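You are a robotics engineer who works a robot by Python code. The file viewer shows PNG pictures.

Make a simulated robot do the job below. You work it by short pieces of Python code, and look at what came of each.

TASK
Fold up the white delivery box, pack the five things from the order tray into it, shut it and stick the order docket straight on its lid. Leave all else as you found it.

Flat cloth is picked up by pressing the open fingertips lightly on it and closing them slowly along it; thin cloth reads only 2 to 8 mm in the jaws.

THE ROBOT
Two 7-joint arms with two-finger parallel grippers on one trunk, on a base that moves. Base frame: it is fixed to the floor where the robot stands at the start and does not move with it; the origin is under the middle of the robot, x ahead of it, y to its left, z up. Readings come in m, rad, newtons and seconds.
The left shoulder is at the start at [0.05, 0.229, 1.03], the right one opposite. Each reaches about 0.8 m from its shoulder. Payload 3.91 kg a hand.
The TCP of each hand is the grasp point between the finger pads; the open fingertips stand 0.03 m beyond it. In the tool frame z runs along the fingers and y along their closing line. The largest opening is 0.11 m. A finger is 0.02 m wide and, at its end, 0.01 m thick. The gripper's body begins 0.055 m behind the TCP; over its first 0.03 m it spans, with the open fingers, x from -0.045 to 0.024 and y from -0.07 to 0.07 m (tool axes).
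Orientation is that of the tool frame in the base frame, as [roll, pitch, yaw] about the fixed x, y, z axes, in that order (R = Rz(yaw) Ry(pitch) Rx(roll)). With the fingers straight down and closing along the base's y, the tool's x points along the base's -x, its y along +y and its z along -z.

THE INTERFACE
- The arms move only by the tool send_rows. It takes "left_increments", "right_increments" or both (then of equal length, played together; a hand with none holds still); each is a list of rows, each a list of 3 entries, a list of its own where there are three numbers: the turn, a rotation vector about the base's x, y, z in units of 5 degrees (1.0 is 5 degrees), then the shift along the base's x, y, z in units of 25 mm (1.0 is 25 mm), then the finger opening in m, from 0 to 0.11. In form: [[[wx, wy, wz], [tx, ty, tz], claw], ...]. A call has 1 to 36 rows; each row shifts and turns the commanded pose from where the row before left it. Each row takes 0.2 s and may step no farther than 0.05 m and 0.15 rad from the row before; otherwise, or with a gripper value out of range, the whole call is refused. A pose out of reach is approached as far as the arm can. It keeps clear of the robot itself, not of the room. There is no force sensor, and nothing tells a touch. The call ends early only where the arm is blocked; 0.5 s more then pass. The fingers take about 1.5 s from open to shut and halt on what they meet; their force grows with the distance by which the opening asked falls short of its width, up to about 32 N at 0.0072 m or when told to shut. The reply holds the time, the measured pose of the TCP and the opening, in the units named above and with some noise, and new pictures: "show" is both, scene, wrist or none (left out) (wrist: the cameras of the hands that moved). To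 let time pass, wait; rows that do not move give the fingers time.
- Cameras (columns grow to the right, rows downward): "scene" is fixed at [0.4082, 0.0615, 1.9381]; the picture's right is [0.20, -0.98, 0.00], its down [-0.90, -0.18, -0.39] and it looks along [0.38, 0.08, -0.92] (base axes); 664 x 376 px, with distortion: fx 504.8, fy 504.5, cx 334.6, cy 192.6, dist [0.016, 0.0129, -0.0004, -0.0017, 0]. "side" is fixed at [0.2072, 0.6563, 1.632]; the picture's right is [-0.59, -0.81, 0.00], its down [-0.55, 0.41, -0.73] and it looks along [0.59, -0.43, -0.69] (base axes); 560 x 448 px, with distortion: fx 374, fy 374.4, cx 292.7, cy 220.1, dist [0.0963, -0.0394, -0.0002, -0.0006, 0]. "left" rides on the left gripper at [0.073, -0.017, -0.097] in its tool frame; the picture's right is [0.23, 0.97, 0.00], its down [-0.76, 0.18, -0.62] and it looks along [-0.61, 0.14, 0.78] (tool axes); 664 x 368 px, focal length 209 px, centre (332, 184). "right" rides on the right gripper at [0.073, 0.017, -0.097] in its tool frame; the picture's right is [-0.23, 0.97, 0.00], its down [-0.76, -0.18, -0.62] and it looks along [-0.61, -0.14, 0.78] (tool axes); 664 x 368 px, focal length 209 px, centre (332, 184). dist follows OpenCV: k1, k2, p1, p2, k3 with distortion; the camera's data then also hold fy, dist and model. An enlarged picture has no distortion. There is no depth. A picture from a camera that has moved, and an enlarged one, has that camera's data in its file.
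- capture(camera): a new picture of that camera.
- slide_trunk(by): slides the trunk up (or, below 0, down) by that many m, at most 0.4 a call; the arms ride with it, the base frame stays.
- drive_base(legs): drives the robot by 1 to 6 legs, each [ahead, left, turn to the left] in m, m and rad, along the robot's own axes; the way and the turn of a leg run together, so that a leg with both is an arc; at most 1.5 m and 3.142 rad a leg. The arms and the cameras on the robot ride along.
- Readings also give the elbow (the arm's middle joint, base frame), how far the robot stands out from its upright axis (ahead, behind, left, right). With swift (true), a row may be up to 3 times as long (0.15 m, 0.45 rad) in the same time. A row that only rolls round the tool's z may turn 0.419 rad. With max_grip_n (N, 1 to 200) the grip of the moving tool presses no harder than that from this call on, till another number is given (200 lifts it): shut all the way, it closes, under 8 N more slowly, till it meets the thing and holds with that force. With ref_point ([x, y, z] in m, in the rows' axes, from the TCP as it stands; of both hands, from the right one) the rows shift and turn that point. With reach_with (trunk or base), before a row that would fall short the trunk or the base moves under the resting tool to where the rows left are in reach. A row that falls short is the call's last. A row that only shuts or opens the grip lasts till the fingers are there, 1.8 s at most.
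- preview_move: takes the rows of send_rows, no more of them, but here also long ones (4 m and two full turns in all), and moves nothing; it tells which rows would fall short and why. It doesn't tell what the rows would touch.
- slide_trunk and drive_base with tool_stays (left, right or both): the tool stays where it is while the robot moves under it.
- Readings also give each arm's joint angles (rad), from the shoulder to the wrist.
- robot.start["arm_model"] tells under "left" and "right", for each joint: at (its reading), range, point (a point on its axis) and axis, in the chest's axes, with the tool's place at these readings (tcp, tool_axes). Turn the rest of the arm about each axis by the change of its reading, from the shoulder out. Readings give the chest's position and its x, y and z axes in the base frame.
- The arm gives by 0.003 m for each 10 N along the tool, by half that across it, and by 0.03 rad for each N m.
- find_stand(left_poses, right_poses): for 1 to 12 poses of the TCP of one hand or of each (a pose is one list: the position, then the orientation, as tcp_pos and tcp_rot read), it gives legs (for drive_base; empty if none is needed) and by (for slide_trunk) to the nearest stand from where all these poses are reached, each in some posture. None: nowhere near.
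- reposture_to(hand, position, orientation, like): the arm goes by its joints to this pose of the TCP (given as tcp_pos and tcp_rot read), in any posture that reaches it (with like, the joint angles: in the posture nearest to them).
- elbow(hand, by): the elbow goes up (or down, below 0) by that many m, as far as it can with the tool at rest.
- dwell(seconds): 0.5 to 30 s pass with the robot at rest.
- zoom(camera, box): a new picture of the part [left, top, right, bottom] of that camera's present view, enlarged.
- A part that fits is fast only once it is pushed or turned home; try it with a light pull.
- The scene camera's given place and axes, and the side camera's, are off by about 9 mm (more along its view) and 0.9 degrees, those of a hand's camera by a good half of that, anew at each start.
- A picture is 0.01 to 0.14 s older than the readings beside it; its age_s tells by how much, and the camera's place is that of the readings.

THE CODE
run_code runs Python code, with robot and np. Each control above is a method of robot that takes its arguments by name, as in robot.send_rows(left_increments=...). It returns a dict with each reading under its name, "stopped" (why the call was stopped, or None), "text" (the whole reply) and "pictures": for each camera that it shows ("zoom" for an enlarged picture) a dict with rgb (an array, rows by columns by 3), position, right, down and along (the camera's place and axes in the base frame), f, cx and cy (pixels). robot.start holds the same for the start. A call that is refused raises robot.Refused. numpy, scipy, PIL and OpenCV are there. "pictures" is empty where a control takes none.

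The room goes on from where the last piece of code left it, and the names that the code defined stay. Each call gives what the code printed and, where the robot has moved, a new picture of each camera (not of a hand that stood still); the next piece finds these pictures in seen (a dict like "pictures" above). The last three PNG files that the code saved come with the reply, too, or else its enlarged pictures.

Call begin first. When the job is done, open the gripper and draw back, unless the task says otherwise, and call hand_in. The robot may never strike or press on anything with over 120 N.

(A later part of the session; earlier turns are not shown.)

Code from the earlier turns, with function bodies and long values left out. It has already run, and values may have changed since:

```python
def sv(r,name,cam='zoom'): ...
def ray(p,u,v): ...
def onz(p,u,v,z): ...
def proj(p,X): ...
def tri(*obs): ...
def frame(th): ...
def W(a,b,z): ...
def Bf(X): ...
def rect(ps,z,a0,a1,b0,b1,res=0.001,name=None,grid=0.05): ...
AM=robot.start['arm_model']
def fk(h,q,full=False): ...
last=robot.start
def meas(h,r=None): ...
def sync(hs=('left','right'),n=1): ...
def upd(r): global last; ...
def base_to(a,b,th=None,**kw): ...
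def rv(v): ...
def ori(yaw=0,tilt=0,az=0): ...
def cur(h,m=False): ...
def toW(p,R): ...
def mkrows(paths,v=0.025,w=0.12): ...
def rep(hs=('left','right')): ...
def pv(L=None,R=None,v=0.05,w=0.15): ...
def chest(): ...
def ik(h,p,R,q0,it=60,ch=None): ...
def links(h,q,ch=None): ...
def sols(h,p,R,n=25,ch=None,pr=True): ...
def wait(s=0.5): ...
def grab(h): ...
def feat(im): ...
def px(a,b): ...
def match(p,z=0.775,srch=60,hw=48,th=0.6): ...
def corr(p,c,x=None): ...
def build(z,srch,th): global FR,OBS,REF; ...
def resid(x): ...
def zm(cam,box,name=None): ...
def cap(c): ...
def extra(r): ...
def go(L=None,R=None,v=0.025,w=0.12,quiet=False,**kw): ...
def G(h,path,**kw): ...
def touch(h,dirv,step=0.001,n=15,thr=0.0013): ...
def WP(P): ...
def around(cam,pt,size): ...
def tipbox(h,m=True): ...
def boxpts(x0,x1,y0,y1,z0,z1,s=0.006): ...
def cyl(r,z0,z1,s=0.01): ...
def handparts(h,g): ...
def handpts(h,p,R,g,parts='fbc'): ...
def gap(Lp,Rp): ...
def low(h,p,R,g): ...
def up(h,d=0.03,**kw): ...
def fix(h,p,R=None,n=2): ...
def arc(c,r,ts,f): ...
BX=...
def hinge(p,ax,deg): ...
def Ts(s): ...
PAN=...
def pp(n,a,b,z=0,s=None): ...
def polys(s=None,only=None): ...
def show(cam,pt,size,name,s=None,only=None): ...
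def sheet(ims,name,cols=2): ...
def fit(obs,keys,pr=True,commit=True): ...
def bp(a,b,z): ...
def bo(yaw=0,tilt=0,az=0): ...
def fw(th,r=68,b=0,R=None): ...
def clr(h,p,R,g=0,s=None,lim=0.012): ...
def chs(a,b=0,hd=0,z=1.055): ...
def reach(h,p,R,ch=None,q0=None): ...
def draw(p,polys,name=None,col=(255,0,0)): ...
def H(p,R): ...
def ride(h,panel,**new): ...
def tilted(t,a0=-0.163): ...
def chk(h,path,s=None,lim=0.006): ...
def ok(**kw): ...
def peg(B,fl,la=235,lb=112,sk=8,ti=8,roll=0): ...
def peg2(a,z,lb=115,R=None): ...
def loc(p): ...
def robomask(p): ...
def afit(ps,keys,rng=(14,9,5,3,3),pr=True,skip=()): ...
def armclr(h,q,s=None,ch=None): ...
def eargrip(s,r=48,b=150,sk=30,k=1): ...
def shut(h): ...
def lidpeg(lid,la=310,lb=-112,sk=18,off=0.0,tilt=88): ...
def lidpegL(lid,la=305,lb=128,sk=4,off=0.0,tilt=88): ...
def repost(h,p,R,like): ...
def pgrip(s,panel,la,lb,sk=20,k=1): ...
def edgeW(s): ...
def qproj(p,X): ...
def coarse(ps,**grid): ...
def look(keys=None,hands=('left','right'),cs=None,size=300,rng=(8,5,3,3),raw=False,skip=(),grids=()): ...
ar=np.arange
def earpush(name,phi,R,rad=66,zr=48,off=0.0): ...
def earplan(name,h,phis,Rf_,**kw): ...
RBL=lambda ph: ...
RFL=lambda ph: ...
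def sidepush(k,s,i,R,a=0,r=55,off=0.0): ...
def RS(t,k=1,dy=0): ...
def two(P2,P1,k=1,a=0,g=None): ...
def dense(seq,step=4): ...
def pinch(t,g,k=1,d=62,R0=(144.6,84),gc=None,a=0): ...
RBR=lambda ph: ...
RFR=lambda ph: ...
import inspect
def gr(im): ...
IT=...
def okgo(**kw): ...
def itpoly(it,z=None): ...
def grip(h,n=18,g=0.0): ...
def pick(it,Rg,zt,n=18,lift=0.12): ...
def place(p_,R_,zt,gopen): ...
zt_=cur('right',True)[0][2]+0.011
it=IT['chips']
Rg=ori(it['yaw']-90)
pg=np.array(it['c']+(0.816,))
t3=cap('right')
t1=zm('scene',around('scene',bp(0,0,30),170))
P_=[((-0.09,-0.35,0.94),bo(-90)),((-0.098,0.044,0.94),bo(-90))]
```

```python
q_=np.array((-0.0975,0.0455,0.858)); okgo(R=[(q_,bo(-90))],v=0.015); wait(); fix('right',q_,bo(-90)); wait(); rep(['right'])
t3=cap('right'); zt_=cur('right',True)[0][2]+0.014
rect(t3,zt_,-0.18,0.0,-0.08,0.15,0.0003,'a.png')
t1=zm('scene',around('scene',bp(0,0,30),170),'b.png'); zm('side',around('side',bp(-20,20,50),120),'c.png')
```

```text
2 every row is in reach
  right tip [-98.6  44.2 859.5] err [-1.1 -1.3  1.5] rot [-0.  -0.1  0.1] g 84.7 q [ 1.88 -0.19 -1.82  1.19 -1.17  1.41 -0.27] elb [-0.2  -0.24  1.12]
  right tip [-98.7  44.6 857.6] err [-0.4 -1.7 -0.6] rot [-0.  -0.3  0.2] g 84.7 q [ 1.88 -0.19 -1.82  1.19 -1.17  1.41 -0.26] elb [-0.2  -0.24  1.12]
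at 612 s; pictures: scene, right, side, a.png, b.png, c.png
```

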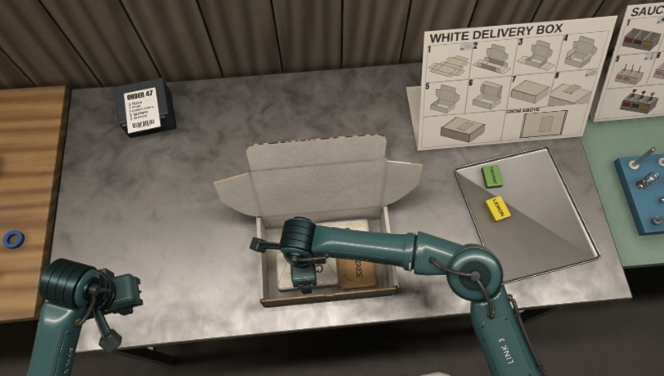

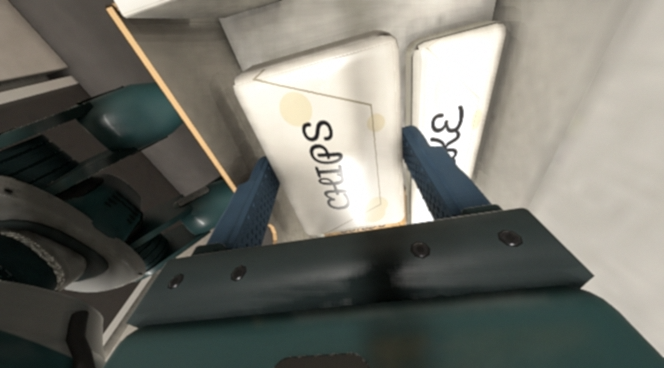

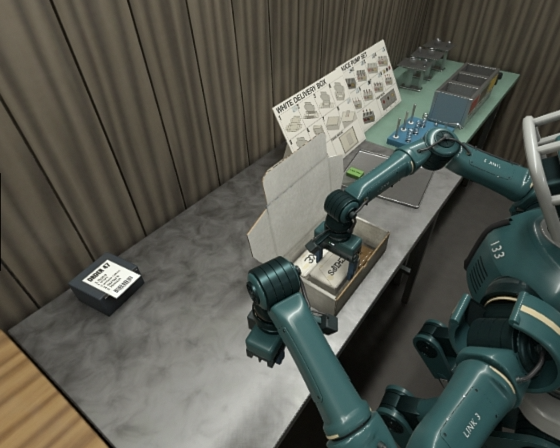

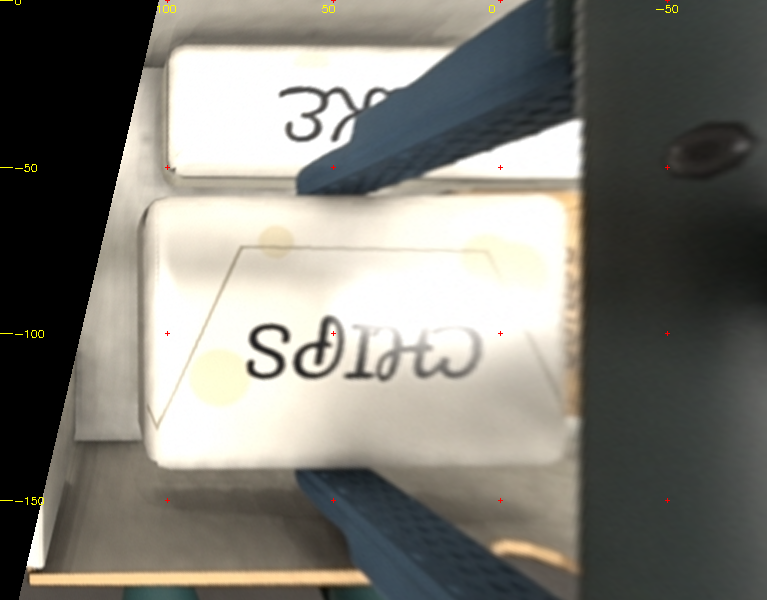

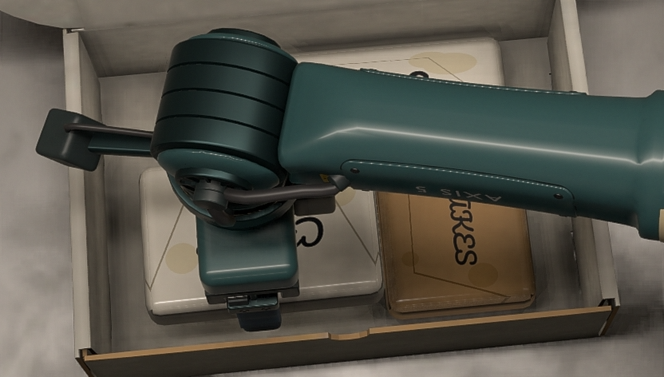

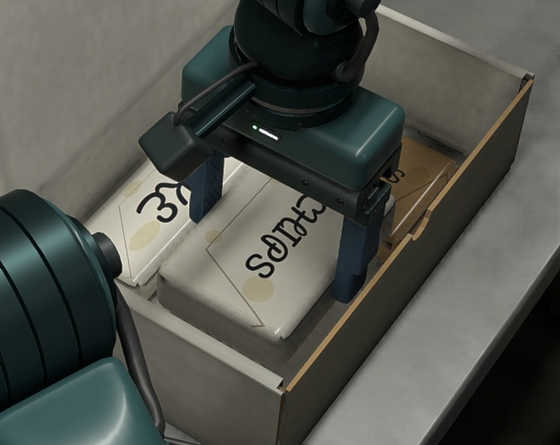

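```python
place((-0.0975,0.0455),bo(-90),0.8222,0.091)
up('right',0.025,v=0.008); up('right',0.095)
it=IT['lemon']; Rg=ori(it['yaw']); pg=np.array(it['c']+(0.81,))
for yw in (it['yaw'],it['yaw']-180): print(reach('right',pg,ori(yw)))
P_=[((-0.10,-0.26,0.94),ori(-40),0.06),((-0.02,-0.40,0.91),ori(it['yaw'],0),0.06),(pg+[0,0,0.05],)]
print(ok(R=P_+[(pg,)]))
okgo(R=P_[:1])
t1=zm('scene',around('scene',bp(0,0,30),170)); rect(t1,0.834,-0.18,0.05,-0.16,0.16,0.0004,'b.png')
```

```text
1 every row is in reach
  right tip [-99.   42.5 833.7] err [-1.5 -3.  -0.5] rot [-0.  -0.1  0.1] g 84.7 q [ 1.85 -0.19 -1.85  1.21 -1.19  1.37 -0.26] elb [-0.19 -0.24  1.1 ]
  right tip [-96.8  45.6 822.4] err [-0.6 -1.3  0.7] rot [-0.  -0.2  0.3] g 84.7 q [ 1.82 -0.2  -1.86  1.19 -1.21  1.36 -0.26] elb [-0.19 -0.23  1.1 ]
  right tip [-96.9  45.6 822.6] err [-0.7 -1.3  0.9] rot [-0.  -0.2  0.3] g 84.7 q [ 1.82 -0.2  -1.86  1.19 -1.21  1.36 -0.26] elb [-0.19 -0.24  1.1 ]
  right tip [-97.1  44.4 821.6] err [-0.9 -2.5 -0.1] rot [-0.  -0.2 -0.2] g 90.6 q [ 1.82 -0.2  -1.86  1.19 -1.21  1.36 -0.25] elb [-0.19 -0.23  1.1 ]
  right tip [-97.7  44.4 846.5] err [-1.5 -2.5 -0.2] rot [-0.  -0.2 -0.2] g 90.6 q [ 1.86 -0.19 -1.83  1.19 -1.18  1.4  -0.26] elb [-0.19 -0.23  1.11]
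  right tip [-96.3  45.9 942.5] err [-0.1 -1.1  0.8] rot [-0.  -0.2 -0.2] g 90.6 q [ 2.   -0.2  -1.71  1.07 -1.1   1.58 -0.32] elb [-0.21 -0.23  1.15]
('e 0 m 0.09', array([ 1.71,  0.83, -1.8 ,  1.31, -1.45,  1.48, -2.91]), array([-0.26, -0.53,  1.06]))
('e 0 m 0.45', array([ 1.89,  0.78, -2.11,  1.31, -1.26,  1.34,  0.2 ]), array([-0.26, -0.52,  1.09]))
17 every row is in reach
True
7 every row is in reach
  right tip [-101.7 -261.1  940.7] err [-1.7 -1.1  0.7] rot [ 0.3 -0.2 -0. ] g 59.4 q [ 1.98  0.76 -1.67  1.82 -1.24  1.67 -1.38] elb [-0.27 -0.51  1.12]
at 623 s; pictures: scene, right, side, b.png
```

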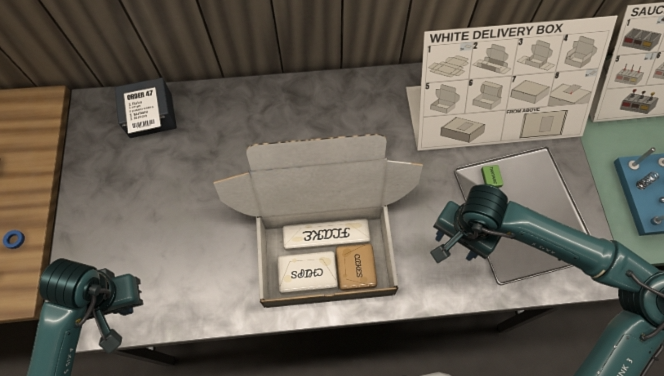

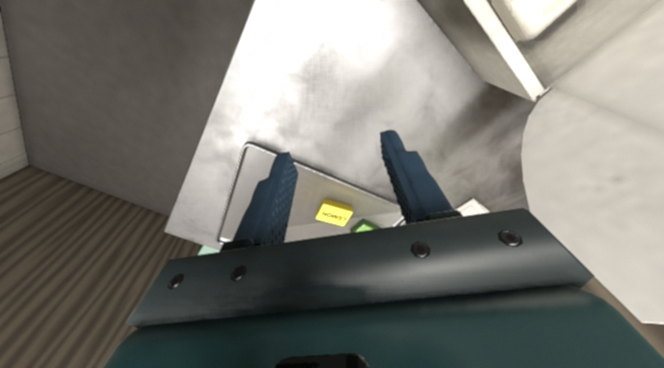

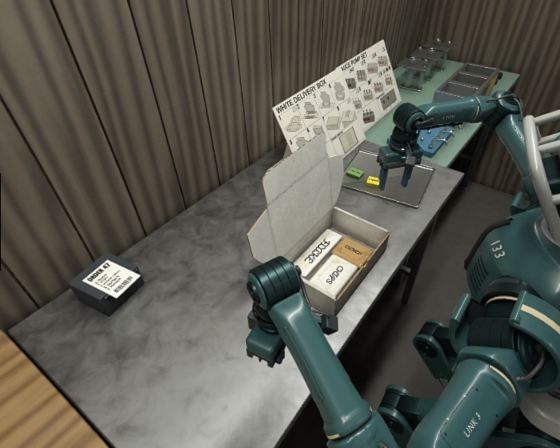

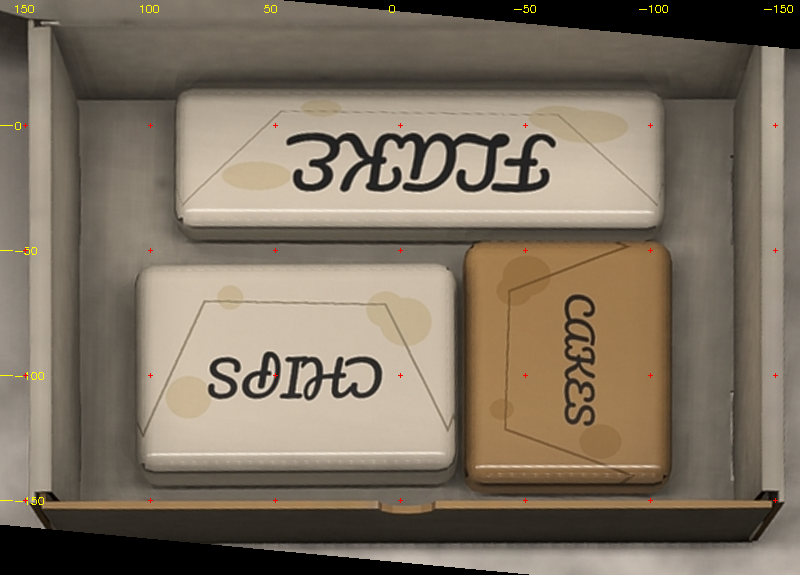

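```python
it=IT['lemon']; yw=it['yaw']-90; Rg=ori(yw,20,yw); pg=np.array(it['c']+(0.8095,))
P_=[((-0.02,-0.39,0.91),Rg,0.07),(pg+[0,0,0.045],)]
print(ok(R=P_+[(pg,)]))
okgo(R=P_); wait(); fix('right',pg+[0,0,0.045],Rg); rep(['right'])
t3=cap('right'); rect(t3,0.822,-0.05,0.15,-0.5,-0.33,0.0003,'a.png')
for b_ in (25,-40): print(clr('right',bp(58,b_,39),bo(0,20,0),0.07), reach('right',bp(58,b_,39),bo(0,20,0)))
```

```text
8 every row is in reach
True
7 every row is in reach
  right tip [  12.6 -415.8  854.2] err [-0.9 -1.8 -0.3] rot [ 0.1 -0.1  0.1] g 69.9 q [ 1.88  0.74 -1.94  1.47 -1.65  1.59 -1.13] elb [-0.25 -0.51  1.1 ]
  right tip [  12.7 -412.7  853.3] err [-1.3 -0.2 -0.6] rot [ 0.1 -0.2 -0.1] g 69.9 q [ 1.88  0.74 -1.94  1.47 -1.64  1.59 -1.12] elb [-0.25 -0.51  1.1 ]
{} ('e 0 m 0.28', array([ 1.75, -0.12, -1.76,  1.22, -1.67,  1.35, -1.77]), array([-0.18, -0.26,  1.08]))
{} ('e 0 m 0.49', array([ 1.78,  0.09, -1.78,  1.45, -1.68,  1.33, -1.75]), array([-0.18, -0.32,  1.09]))
at 627 s; pictures: scene, right, side, a.png
```

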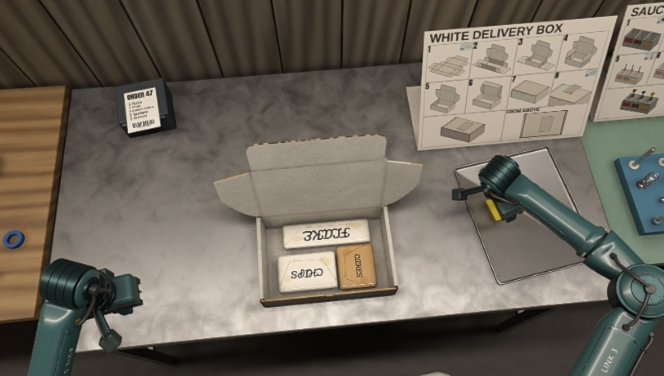

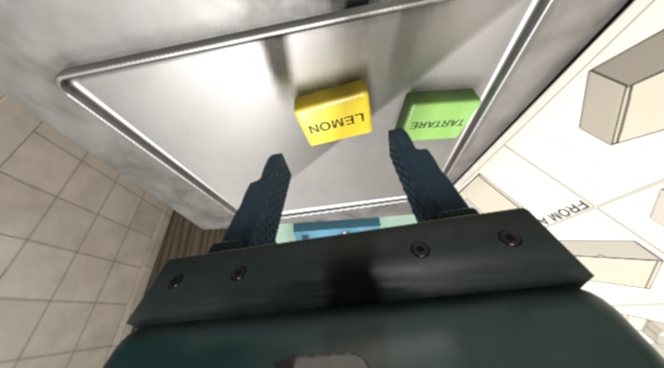

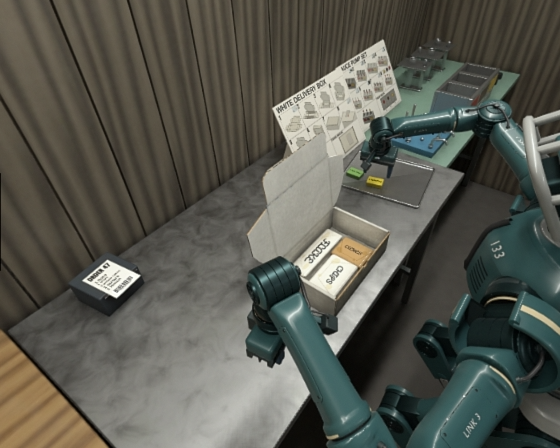

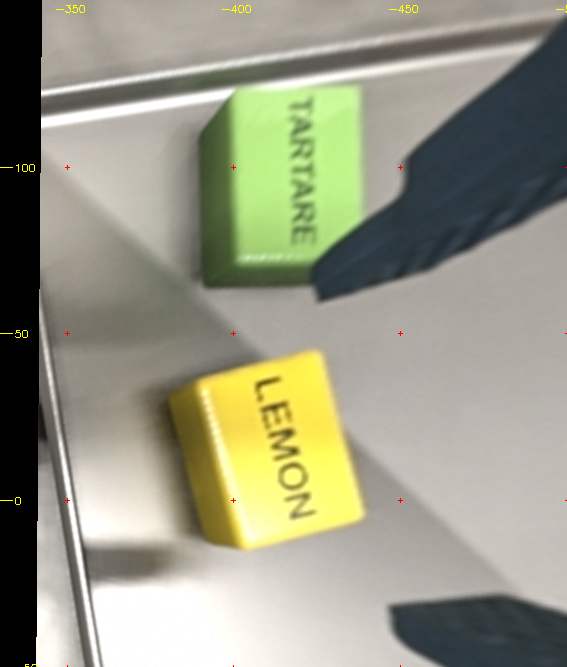

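```python
it['c']=(0.0156,-0.416)
pick(it,Rg,0.810,n=10,lift=0.12)
P_=[(bp(-20,-240,135),ori(-45,20,-45)),(bp(20,25,125),bo(0,20,0)),(bp(59,25,70),)]
chk('right',P_); okgo(R=P_); wait()
place(bp(59,25,0),bo(0,20,0),it['gz']+0.0305,0.068)
go(R=[(cur('right')[0]+[-0.01,0,0.03],),(bp(10,0,130),)],v=0.015)
it=IT['tart']; it['c']=(0.0977+0.001,-0.4197); Rg=ori(it['yaw'],20,it['yaw']); pg=np.array(it['c']+(0.810,))
P_=[(bp(-20,-240,135),ori(0,20,0),0.055),((0.0,-0.41,0.91),Rg),(pg+[-0.005,0,0.045],)]
chk('right',P_); print(ok(R=P_+[(pg,)]))
okgo(R=P_); wait()
t3=cap('right'); rect(t3,0.822,0.0,0.17,-0.5,-0.33,0.0003,'a.png')
t1=zm('scene',around('scene',bp(0,0,30),170),'b.png')
```

```text
right tip [  13.8 -418.6  821.2] err [-1.8 -2.6 -0.8] rot [ 0.3 -0.1  0.2] g 69.9 q [ 1.82  0.75 -1.96  1.47 -1.68  1.53 -1.11] elb [-0.25 -0.51  1.08]
  right tip [  14.  -417.4  808.4] err [-2.4 -2.  -1.4] rot [-0.2  0.1 -0. ] g 69.9 q [ 1.79  0.73 -1.96  1.44 -1.69  1.52 -1.1 ] elb [-0.24 -0.51  1.07]
  right tip [  14.  -417.5  808.2] err [-2.5 -2.1 -1.6] rot [-0.2  0.1 -0. ] g 69.9 q [ 1.79  0.73 -1.96  1.44 -1.69  1.52 -1.1 ] elb [-0.24 -0.51  1.07]
right grip 54.2 None []
  right tip [  14.  -417.6  808.9] err [-2.5 -2.1 -0.9] rot [-0.2  0.1 -0. ] g 54.2 q [ 1.79  0.73 -1.96  1.44 -1.69  1.52 -1.1 ] elb [-0.24 -0.51  1.07]
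  right tip [  14.8 -416.8  831. ] err [-1.6 -1.3  1.1] rot [-0.2 -0.   0. ] g 54.2 q [ 1.83  0.73 -1.94  1.45 -1.67  1.56 -1.12] elb [-0.25 -0.51  1.08]
  right tip [  14.6 -417.8  931.1] err [-1.9 -2.4  1.2] rot [-0.1 -0.   0. ] g 54.2 q [ 1.99  0.71 -1.89  1.38 -1.58  1.73 -1.21] elb [-0.26 -0.5   1.13]
  chk 29 []
13 every row is in reach
  right tip [-11.   20.9 871.2] err [-1.1 -2.7  0.7] rot [-0.1  0.  -0.1] g 54.2 q [ 1.8  -0.11 -1.73  1.22 -1.63  1.4  -1.79] elb [-0.19 -0.26  1.1 ]
1 every row is in reach
  right tip [-10.8  22.2 852.4] err [-0.9 -1.5  1. ] rot [-0.1  0.  -0.1] g 54.2 q [ 1.78 -0.11 -1.75  1.23 -1.66  1.37 -1.77] elb [-0.19 -0.26  1.09]
  right tip [-12.1  23.4 838.9] err [-3.1 -2.  -0.4] rot [-0.2 -0.1 -0.1] g 54.2 q [ 1.75 -0.12 -1.77  1.23 -1.67  1.35 -1.77] elb [-0.18 -0.26  1.08]
  right tip [-12.   23.3 839. ] err [-3.  -2.1 -0.3] rot [-0.2 -0.1 -0.1] g 54.2 q [ 1.75 -0.12 -1.77  1.23 -1.67  1.35 -1.77] elb [-0.18 -0.26  1.08]
  right tip [-12.   23.3 839. ] err [-3.  -2.1 -0.3] rot [-0.2 -0.1 -0.1] g 67.7 q [ 1.75 -0.12 -1.77  1.23 -1.67  1.35 -1.77] elb [-0.18 -0.26  1.08]
  right tip [-60.2  -3.1 931.1] err [-1.2 -1.9  0.6] rot [-0.2 -0.1 -0.1] g 67.7 q [ 1.94  0.01 -1.65  1.48 -1.54  1.49 -1.68] elb [-0.19 -0.3   1.14]
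  chk 29 []
13 every row is in reach
True
12 every row is in reach
  right tip [  93.8 -422.   853.9] err [ 0.1 -2.3 -1.1] rot [0.3 0.2 0.1] g 54.6 q [ 1.73  0.83 -1.74  1.27 -1.59  1.24 -2.72] elb [-0.26 -0.53  1.06]
at 652 s; pictures: scene, right, side, a.png, b.png
```

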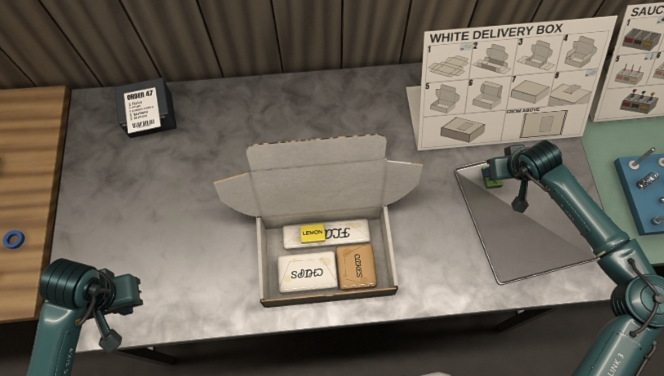

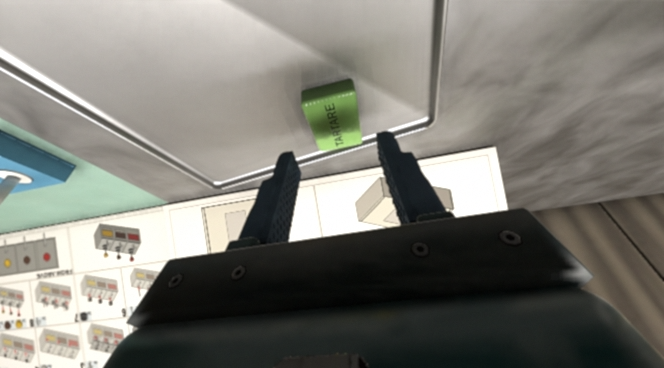

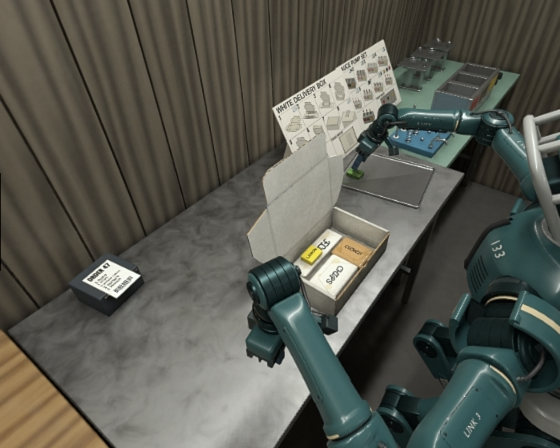

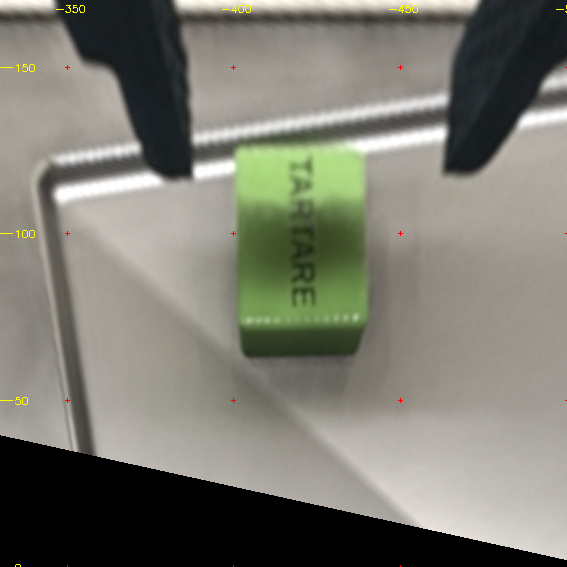

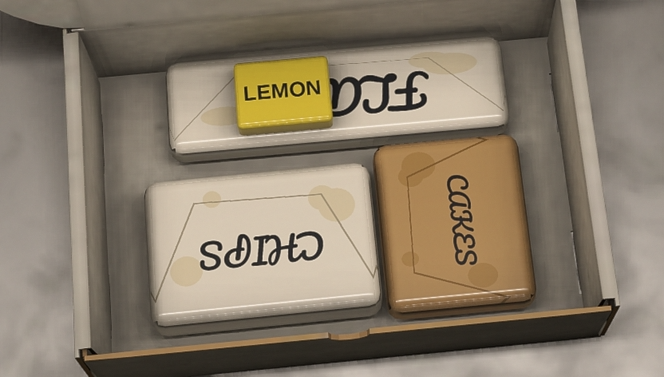

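```python
it['c']=(0.100,-0.4205)
pick(it,Rg,0.811,n=10,lift=0.08)
P_=[((-0.04,-0.38,0.935),),(bp(-20,-240,135),bo(0,20,0)),(bp(20,-48,125),bo(0,20,0)),(bp(57,-48,70),)]
chk('right',P_); okgo(R=P_); wait()
place(bp(57,-48,0),bo(0,20,0),it['gz']+0.0305,0.050)
go(R=[(cur('right')[0]+[-0.01,0,0.03],),(bp(10,-48,130),)],v=0.015)
okgo(R=[((-0.15,-0.33,0.97),ori(-10),0.04)])
base_to(-0.56,0.0); wait(); sync(); rep()
ps=look('a b yaw lid wL wR tuck',hands=())
t1=zm('scene',around('scene',bp(0,0,30),170),'b.png'); zm('scene',around('scene',(0,-0.5,0.82),240),'c.png')
```

```text
right tip [  98.9 -423.5  822.9] err [-1.1 -3.  -0.1] rot [ 0.2  0.2 -0.1] g 54.6 q [ 1.67  0.81 -1.75  1.24 -1.61  1.18 -2.72] elb [-0.26 -0.52  1.05]
  right tip [ 100.3 -419.8  811.3] err [-0.7 -1.3  0.3] rot [ 0.   0.1 -0.1] g 54.6 q [ 1.65  0.81 -1.75  1.23 -1.62  1.15 -2.72] elb [-0.26 -0.52  1.04]
  right tip [ 100.3 -419.7  811.3] err [-0.8 -1.1  0.3] rot [ 0.   0.1 -0.1] g 54.6 q [ 1.65  0.81 -1.75  1.23 -1.62  1.15 -2.72] elb [-0.26 -0.52  1.04]
right grip 39.9 None []
  right tip [ 100.3 -419.7  811.4] err [-0.8 -1.1  0.4] rot [ 0.   0.1 -0.1] g 39.9 q [ 1.65  0.81 -1.75  1.23 -1.62  1.15 -2.72] elb [-0.26 -0.52  1.04]
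  right tip [ 100.  -421.7  831.3] err [-1.1 -3.1  0.3] rot [ 0.   0.1 -0.1] g 39.9 q [ 1.68  0.81 -1.74  1.23 -1.61  1.19 -2.72] elb [-0.26 -0.53  1.05]
  right tip [ 100.3 -420.5  892.1] err [-0.7 -1.9  1.1] rot [ 0.1  0.1 -0.1] g 39.9 q [ 1.8   0.79 -1.73  1.21 -1.55  1.3  -2.75] elb [-0.26 -0.52  1.08]
  chk 30 []
13 every row is in reach
  right tip [-14.1 -51.6 871.1] err [-1.9 -2.3  0.6] rot [-0.   0.   0.1] g 39.9 q [ 1.83  0.13 -1.75  1.49 -1.65  1.38 -1.77] elb [-0.18 -0.34  1.11]
1 every row is in reach
  right tip [-13.1 -52.7 854.6] err [-0.9 -3.4  0.7] rot [-0.1  0.1 -0.2] g 39.9 q [ 1.8   0.13 -1.77  1.49 -1.67  1.35 -1.75] elb [-0.18 -0.33  1.1 ]
  right tip [-13.3 -49.6 842.3] err [-1.8 -2.7  0.4] rot [-0.1 -0.2 -0.3] g 39.9 q [ 1.79  0.12 -1.78  1.5  -1.7   1.34 -1.74] elb [-0.18 -0.33  1.09]
  right tip [-13.4 -49.4 842.5] err [-1.9 -2.5  0.6] rot [-0.1 -0.2 -0.3] g 39.9 q [ 1.79  0.12 -1.78  1.5  -1.7   1.33 -1.74] elb [-0.18 -0.33  1.09]
  right tip [-13.4 -49.3 842.5] err [-1.9 -2.5  0.6] rot [-0.1 -0.2 -0.2] g 50.3 q [ 1.79  0.12 -1.78  1.5  -1.7   1.33 -1.74] elb [-0.18 -0.33  1.09]
  right tip [-61.4 -51.5 931.2] err [-2.2 -2.4  0.7] rot [-0.1 -0.2 -0.2] g 50.3 q [ 1.95  0.17 -1.66  1.64 -1.56  1.49 -1.67] elb [-0.19 -0.35  1.14]
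6 every row is in reach
  right tip [-152.7 -332.2  970.9] err [-2.7 -2.2  0.9] rot [ 0.1 -0.1  0. ] g 41.6 q [ 2.02  1.02 -1.57  1.98 -1.19  1.82 -1.96] elb [-0.32 -0.57  1.11]
base [-0.5603 -0.002   0.    ] -0.15284819584305095
  left tip [-200.9  457.3  980.6] err [0. 0. 0.] rot [0. 0. 0.] g 0.0 q [ 2.39  1.44 -1.92  1.77 -1.38  2.   -2.61] elb [-0.46  0.53  1.07]
  right tip [-178.4 -248.6  970.2] err [0. 0. 0.] rot [0. 0. 0.] g 39.8 q [ 2.03  1.02 -1.59  1.99 -1.19  1.8  -1.96] elb [-0.35 -0.48  1.11]
{'a': -69.3, 'b': -1.5, 'yaw': -0.0, 'lid': -10.4, 'wL': -0.5, 'wR': 0.1, 'tuck': 1.9} n 493 med 0.5
at 677 s; pictures: scene, right, left, side, a.png, b.png, c.png
```

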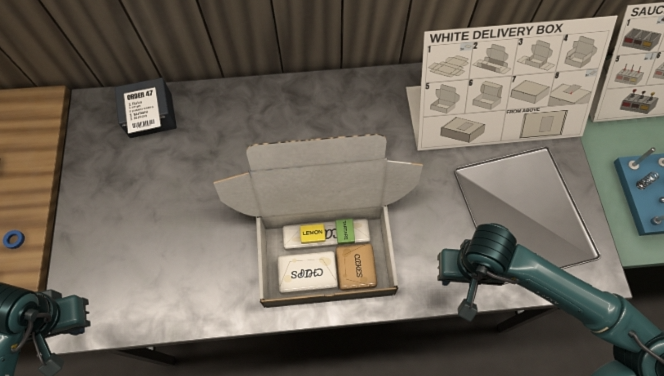

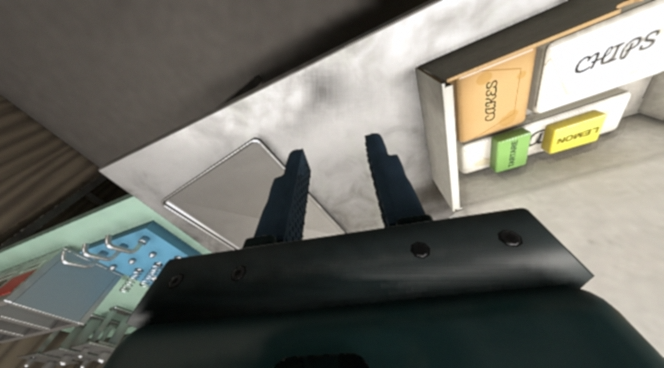

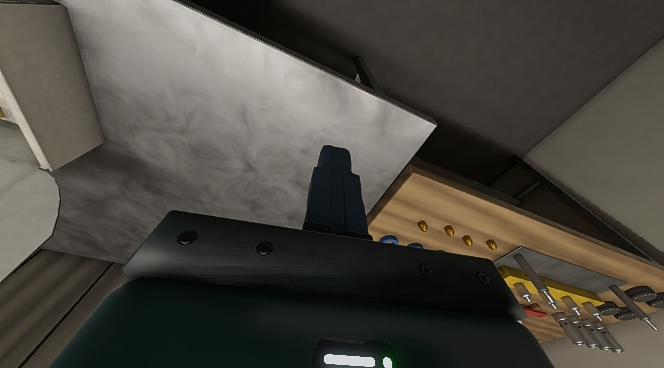

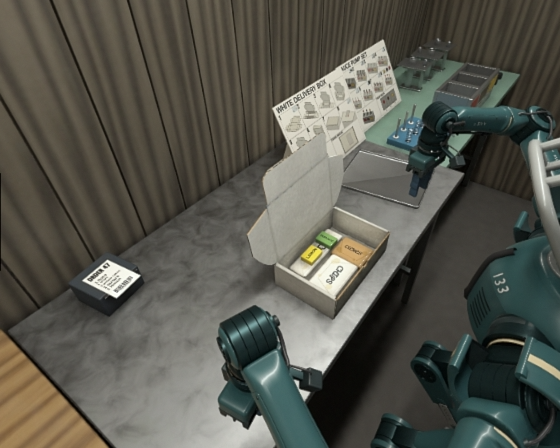

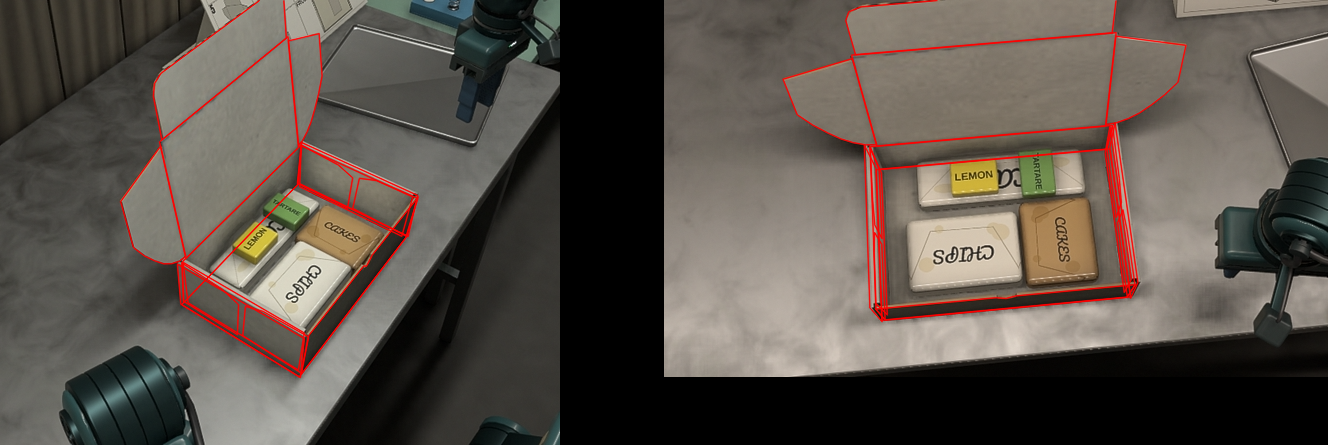

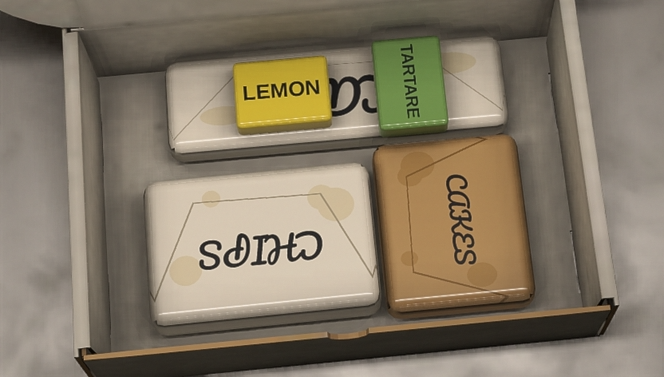

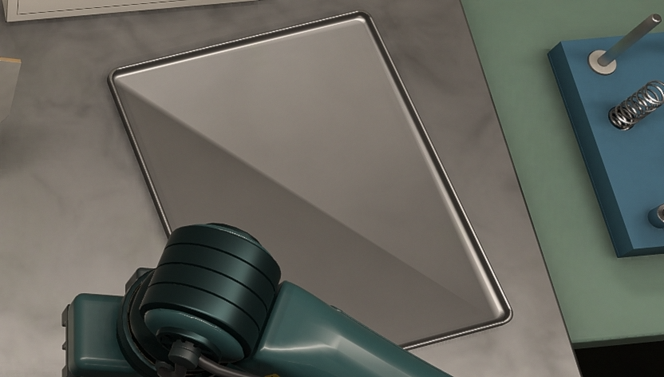

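```python
print({k:np.round(v).astype(int).tolist() for k,v in PAN.items() if k in('lid','wL','wR','tuck','F','B')})
print(AM['left']['range'],AM['right']['range'])
```

```text
[[-1.15192, 2.96706], [-0.40143, 2.56563], [-2.56563, 2.56563], [0.03491, 2.51327], [-2.86234, 2.86234], [-2.00713, 2.00713], [-3.00197, 3.00197]] [[-1.15192, 2.96706], [-0.40143, 2.56563], [-2.56563, 2.56563], [0.03491, 2.51327], [-2.86234, 2.86234], [-2.00713, 2.00713], [-3.00197, 3.00197]]
at 677 s; pictures: none, as the robot has not moved
```

```python
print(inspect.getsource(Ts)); print({k:np.round(v).astype(int).tolist() for k,v in PAN.items() if k in('lid','wL','wR','tuck','F','B')})
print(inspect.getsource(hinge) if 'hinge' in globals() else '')
t1=zm('side',around('side',bp(110,0,190),190)); draw(t1,polys(),'a.png')
```

```text
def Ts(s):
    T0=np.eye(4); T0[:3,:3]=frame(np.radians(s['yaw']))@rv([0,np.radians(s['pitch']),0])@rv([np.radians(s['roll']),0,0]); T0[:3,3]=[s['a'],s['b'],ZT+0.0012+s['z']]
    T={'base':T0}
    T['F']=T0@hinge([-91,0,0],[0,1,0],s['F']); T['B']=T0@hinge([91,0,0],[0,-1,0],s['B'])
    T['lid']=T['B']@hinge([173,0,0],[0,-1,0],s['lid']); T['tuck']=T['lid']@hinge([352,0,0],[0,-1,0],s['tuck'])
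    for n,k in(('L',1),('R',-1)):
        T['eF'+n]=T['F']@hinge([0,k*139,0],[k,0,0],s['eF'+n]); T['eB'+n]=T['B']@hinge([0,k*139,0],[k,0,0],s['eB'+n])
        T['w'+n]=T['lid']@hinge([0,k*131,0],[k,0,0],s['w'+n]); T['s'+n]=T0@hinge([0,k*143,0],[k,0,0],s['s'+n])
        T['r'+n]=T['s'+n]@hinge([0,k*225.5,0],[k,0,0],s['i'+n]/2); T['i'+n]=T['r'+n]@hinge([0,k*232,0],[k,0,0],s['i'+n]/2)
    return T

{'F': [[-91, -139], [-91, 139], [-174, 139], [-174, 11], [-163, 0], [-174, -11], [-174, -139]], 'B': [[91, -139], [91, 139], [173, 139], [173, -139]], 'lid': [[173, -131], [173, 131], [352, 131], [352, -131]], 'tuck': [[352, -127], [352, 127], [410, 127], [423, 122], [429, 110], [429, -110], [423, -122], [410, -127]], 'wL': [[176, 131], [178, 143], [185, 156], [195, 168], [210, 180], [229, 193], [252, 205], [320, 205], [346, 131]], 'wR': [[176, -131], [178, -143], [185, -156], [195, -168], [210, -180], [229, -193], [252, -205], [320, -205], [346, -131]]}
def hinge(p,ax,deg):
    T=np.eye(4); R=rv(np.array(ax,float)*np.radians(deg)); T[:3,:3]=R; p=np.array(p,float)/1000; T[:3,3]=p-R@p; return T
at 677 s; pictures: a.png
```

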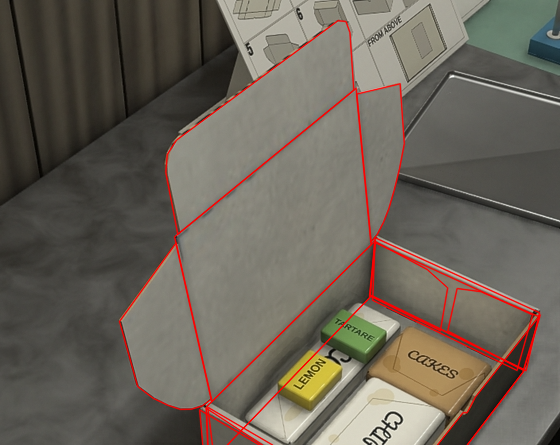

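```python
BX['tuck']=1.0
FL=np.diag([-1,-1,1.0])
def wgrip(k,th,sk,flip,la=296,lb=178,s=None):
    n='wL' if k>0 else 'wR'; s2=dict(s or BX,**{n:th}); p_,R_=pgrip(s2,n,la,lb,sk,k)
    return p_,(R_@FL if flip else R_),s2
def trace(h,poses,ch,n=14):
    "best start posture for a list of poses: (worst margin, q list)"
    best=(-9,None); rg=np.array(AM[h]['range'])
    st=[q_ for m_,q_ in sols(h,*poses[0][:2],n=n,ch=ch,pr=False)]+[ik(h,*poses[0][:2],last[h+'_joint angles'],ch=ch,it=150)[0]]
    for q_ in st:
        if not(q_[0]>0.8 and q_[2]<0): continue
        m_=9; qs=[]
        for ps_ in poses:
            q_,e_=ik(h,ps_[0],ps_[1],q_,ch=ch); qs.append(q_)
            m_=min(m_,np.minimum(q_-rg[:,0],rg[:,1]-q_).min() if e_<1e-3 else -e_*10)
        if m_>best[0]: best=(m_,qs)
    return best
import time; t0=time.time()
for sk in (15,35,55):
    for flip in (0,1):
        Ps=[wgrip(-1,th,sk,flip) for th in range(0,141,20)]
        cl=[clr('right',p_,R_,0.003,s2,0.02) for p_,R_,s2 in (Ps[0],Ps[5],Ps[-1])]
        cl=[{k_:v_ for k_,v_ in c_.items() if k_!='f:wR'} for c_ in cl]
        for base in((-0.54,0),(-0.54,0.08)):
            m_,qs=trace('right',Ps,chs(*base,0,1.05),n=8)
            print(sk,flip,base,'%.2f'%m_,None if qs is None else (np.round(qs[0],1),np.round(qs[-1],1)),cl)
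print(time.time()-t0)
```

```text
15 0 (-0.54, 0) 0.05 (array([ 1.7,  0.7, -1.9,  0.9, -0. ,  1.4, -1.5]), array([ 2.2, -0.1, -2.2,  1.5,  1.3, -1.8, -1.1])) [{}, {}, {'f:lid': 20}]
15 0 (-0.54, 0.08) 0.00 (array([ 1.6,  0.7, -1.6,  0.6, -0.2,  1.7, -1.4]), array([ 2. ,  0.2, -2. ,  1.7, -2.1,  2. ,  2. ])) [{}, {}, {'f:lid': 20}]
15 1 (-0.54, 0) 0.00 (array([ 1.3,  0.6, -0.8,  0.9,  2.3, -1.6, -1.1]), array([ 2. , -0. , -2. ,  1.5,  1.2, -2. ,  2. ])) [{}, {}, {'f:lid': 20}]
15 1 (-0.54, 0.08) 0.00 (array([ 1.4,  0.7, -1. ,  0.6,  2.5, -1.8, -1.3]), array([ 2. ,  0.2, -2. ,  1.7,  1. , -2. ,  2. ])) [{}, {}, {'f:lid': 20}]
35 0 (-0.54, 0) 0.33 (array([ 1.7,  0.6, -1.6,  0.8, -0.5,  1.6, -1.2]), array([ 2.3, -0.1, -2.2,  1.4, -1.4,  1.6,  1.9])) [{}, {}, {'f:lid': 18, 'b:lid': 17, 'b:tuck': 12}]
35 0 (-0.54, 0.08) 0.21 (array([ 1.7,  0.6, -1.6,  0.6, -0.5,  1.8, -1.4]), array([ 2.2,  0.2, -2.1,  1.6, -1.7,  1.7,  1.9])) [{}, {}, {'f:lid': 18, 'b:lid': 17, 'b:tuck': 12}]
35 1 (-0.54, 0) 0.00 (array([ 1.3,  0.4, -0.4,  0.8,  1.6, -1.9, -1. ]), array([ 2. ,  0.1, -1.8,  1.4,  1.2, -2. ,  1.9])) [{}, {}, {'f:lid': 18, 'b:lid': 17, 'b:tuck': 12}]
35 1 (-0.54, 0.08) 0.00 (array([ 1.6,  0.6, -1.3,  0.6,  2.3, -1.9, -1.3]), array([ 1.9,  0.3, -1.7,  1.6,  1.1, -2. ,  1.8])) [{}, {}, {'f:lid': 18, 'b:lid': 17, 'b:tuck': 12}]
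55 0 (-0.54, 0) 0.29 (array([ 1.8,  0.5, -1.7,  0.8, -0.8,  1.7, -1.2]), array([ 2.3,  0. , -2.2,  1.2, -1.1,  1.6,  1.7])) [{}, {}, {'f:lid': 16, 'b:lid': 16, 'b:tuck': 1}]
55 0 (-0.54, 0.08) 0.14 (array([ 1.8,  0.5, -1.7,  0.6, -0.8,  1.9, -1.3]), array([ 2.3,  0.3, -2.1,  1.4, -1.3,  1.6,  1.7])) [{}, {}, {'f:lid': 16, 'b:lid': 16, 'b:tuck': 1}]
55 1 (-0.54, 0) 0.00 (array([ 1.5,  0.4, -0.8,  0.8,  1.6, -2. , -1. ]), array([ 1.9,  0.1, -1.6,  1.2,  1.4, -2. ,  1.8])) [{}, {}, {'f:lid': 16, 'b:lid': 17, 'b:tuck': 1}]
55 1 (-0.54, 0.08) 0.00 (array([ 1.7,  0.5, -1. ,  0.6,  1.8, -2. , -1.3]), array([ 1.9,  0.4, -1.5,  1.4,  1.3, -2. ,  1.7])) [{}, {}, {'f:lid': 16, 'b:lid': 17, 'b:tuck': 1}]
9.111557245254517
at 677 s; pictures: none, as the robot has not moved
```

```python
base_to(-0.54,0.0); wait(); sync()
p0,R0,_=wgrip(-1,BX['wR'],30,0)
P_=[((-0.10,-0.30,1.03),ori(-70,30,90),0.03),(p0-0.06*R0[:,2]+[-0.03,0,0],R0),(p0-0.055*R0[:,2],R0)]
chk('right',P_+[(p0,)])
print(ok(R=P_+[(p0,)]+[wgrip(-1,th,30,0)[:2] for th in (30,60,90,120,140)]))
okgo(R=P_); wait(); fix('right',p0-0.055*R0[:,2],R0)
ps=look('a b yaw lid wR',hands=('right',))
```

```text
base [-0.5415  0.0021  0.    ] -0.21014397535613333
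  chk 22 []
35 every row is in reach
True
14 every row is in reach
  right tip [  46.8 -227.8 1033.7] err [ 1.1 -0.6  1.6] rot [-0.2 -0.1  0.1] g 30.7 q [ 1.76  0.6  -1.57  0.58 -0.5   1.77 -1.27] elb [-0.23 -0.39  1.09]
{'a': -69.4, 'b': -1.3, 'yaw': -0.1, 'lid': -10.4, 'wR': -0.3} n 600 med 0.6
at 684 s; pictures: scene, right, left, side, a.png
```

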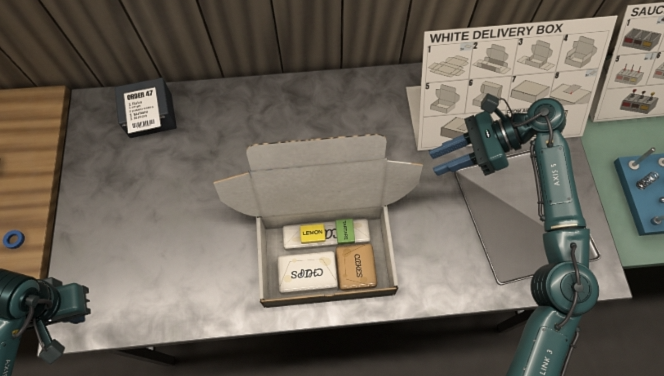

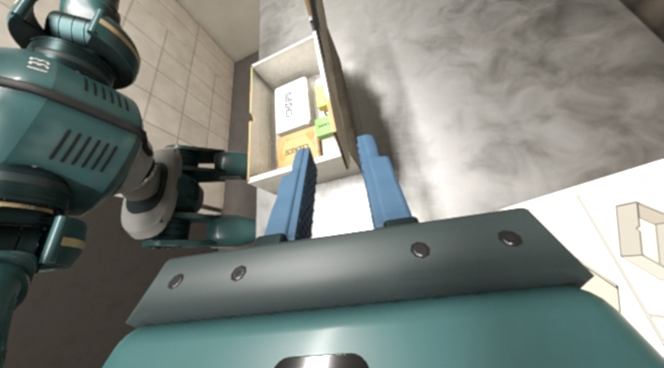

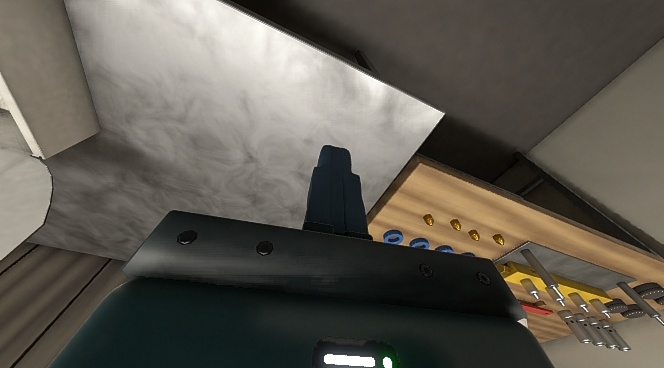

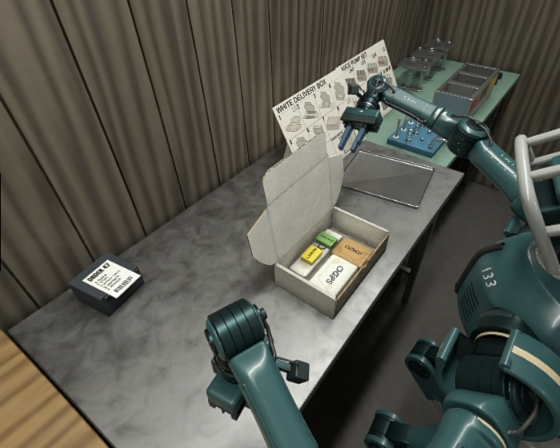

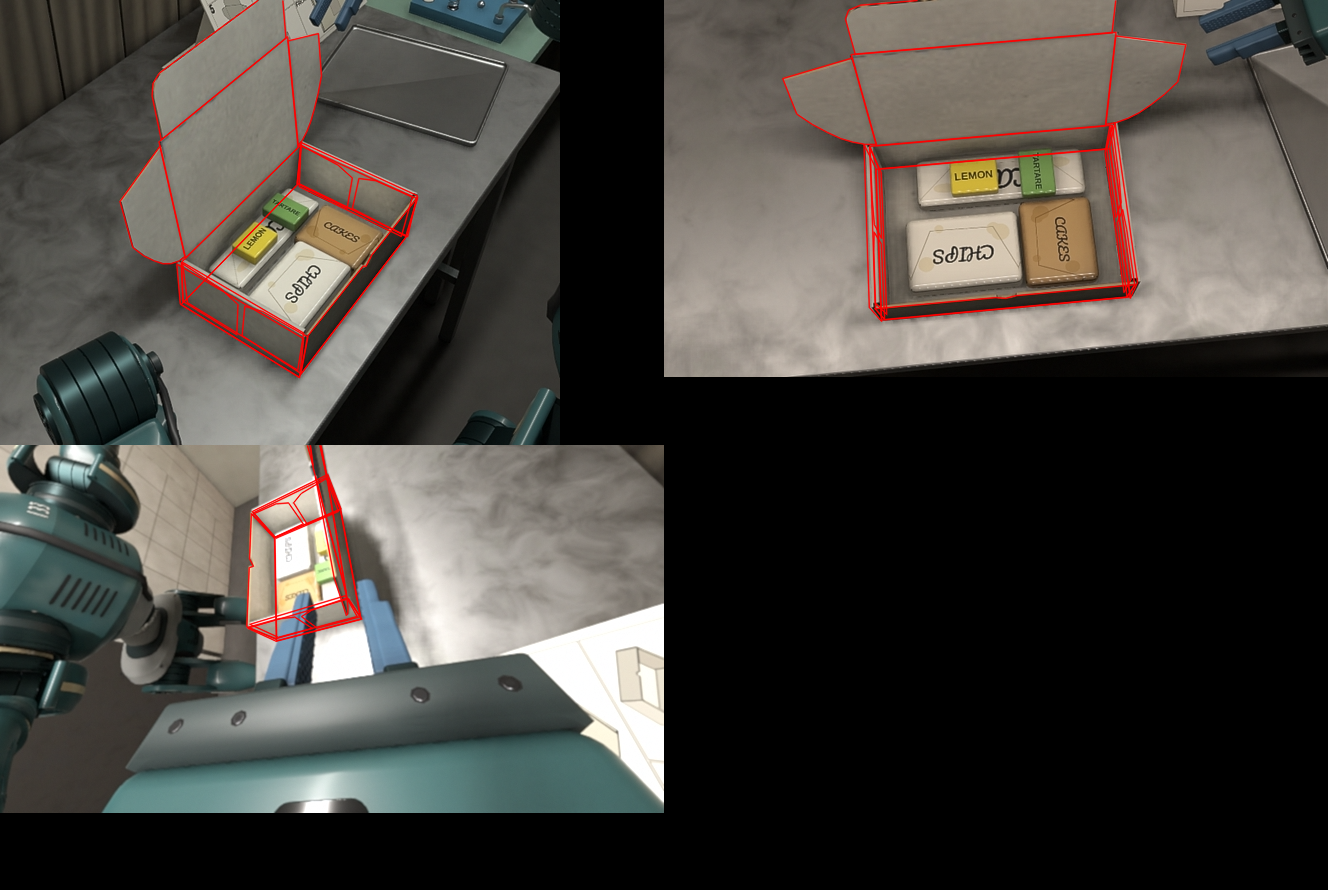

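```python
p0,R0,_=wgrip(-1,BX['wR'],30,0)
go(R=[(p0,R0,0.02)],v=0.012,max_grip_n=200); wait(); fix('right',p0,R0); shut('right'); rep(['right'])
def rides(h,panel,key,ths,**kw):
    P_=[ride(h,panel,**{key:t_}) for t_ in ths]; G(h,P_,w=0.1,**kw); BX[key]=float(ths[-1])
rides('right','wR','wR',ar(6,61,6) if False else np.arange(6,61,6)); wait(); rep(['right'])
ps=look('a b yaw lid wR',hands=('right',))
```

```text
right tip [  41.9 -179.9 1005. ] err [ 0.6 -0.4  0.1] rot [-0.   0.  -0.4] g 20.1 q [ 1.7   0.66 -1.55  0.84 -0.51  1.57 -1.21] elb [-0.24 -0.4   1.07]
right grip 2.1
  right tip [  42.2 -180.5 1005.2] err [ 1.  -1.4  0.1] rot [-0.3 -0.1 -0.1] g 2.1 q [ 1.7   0.65 -1.55  0.82 -0.51  1.58 -1.22] elb [-0.24 -0.4   1.07]
  right tip [   2.4 -157.8 1012. ] err [ 1.1 -2.1  0. ] rot [-0.2 -0.1 -0. ] g 2.1 q [ 2.32  0.97 -2.09  1.98 -1.55  0.68  0.6 ] elb [-0.34 -0.47  1.15]
  right tip [   2.6 -157.9 1011.8] err [ 1.3 -2.2 -0.1] rot [-0.1 -0.   0.2] g 2.1 q [ 2.32  0.97 -2.09  1.98 -1.54  0.68  0.6 ] elb [-0.34 -0.47  1.15]
{'a': -69.4, 'b': -1.0, 'yaw': -0.3, 'lid': -11.0, 'wR': 57.2} n 562 med 0.6
at 693 s; pictures: scene, right, side, a.png
```

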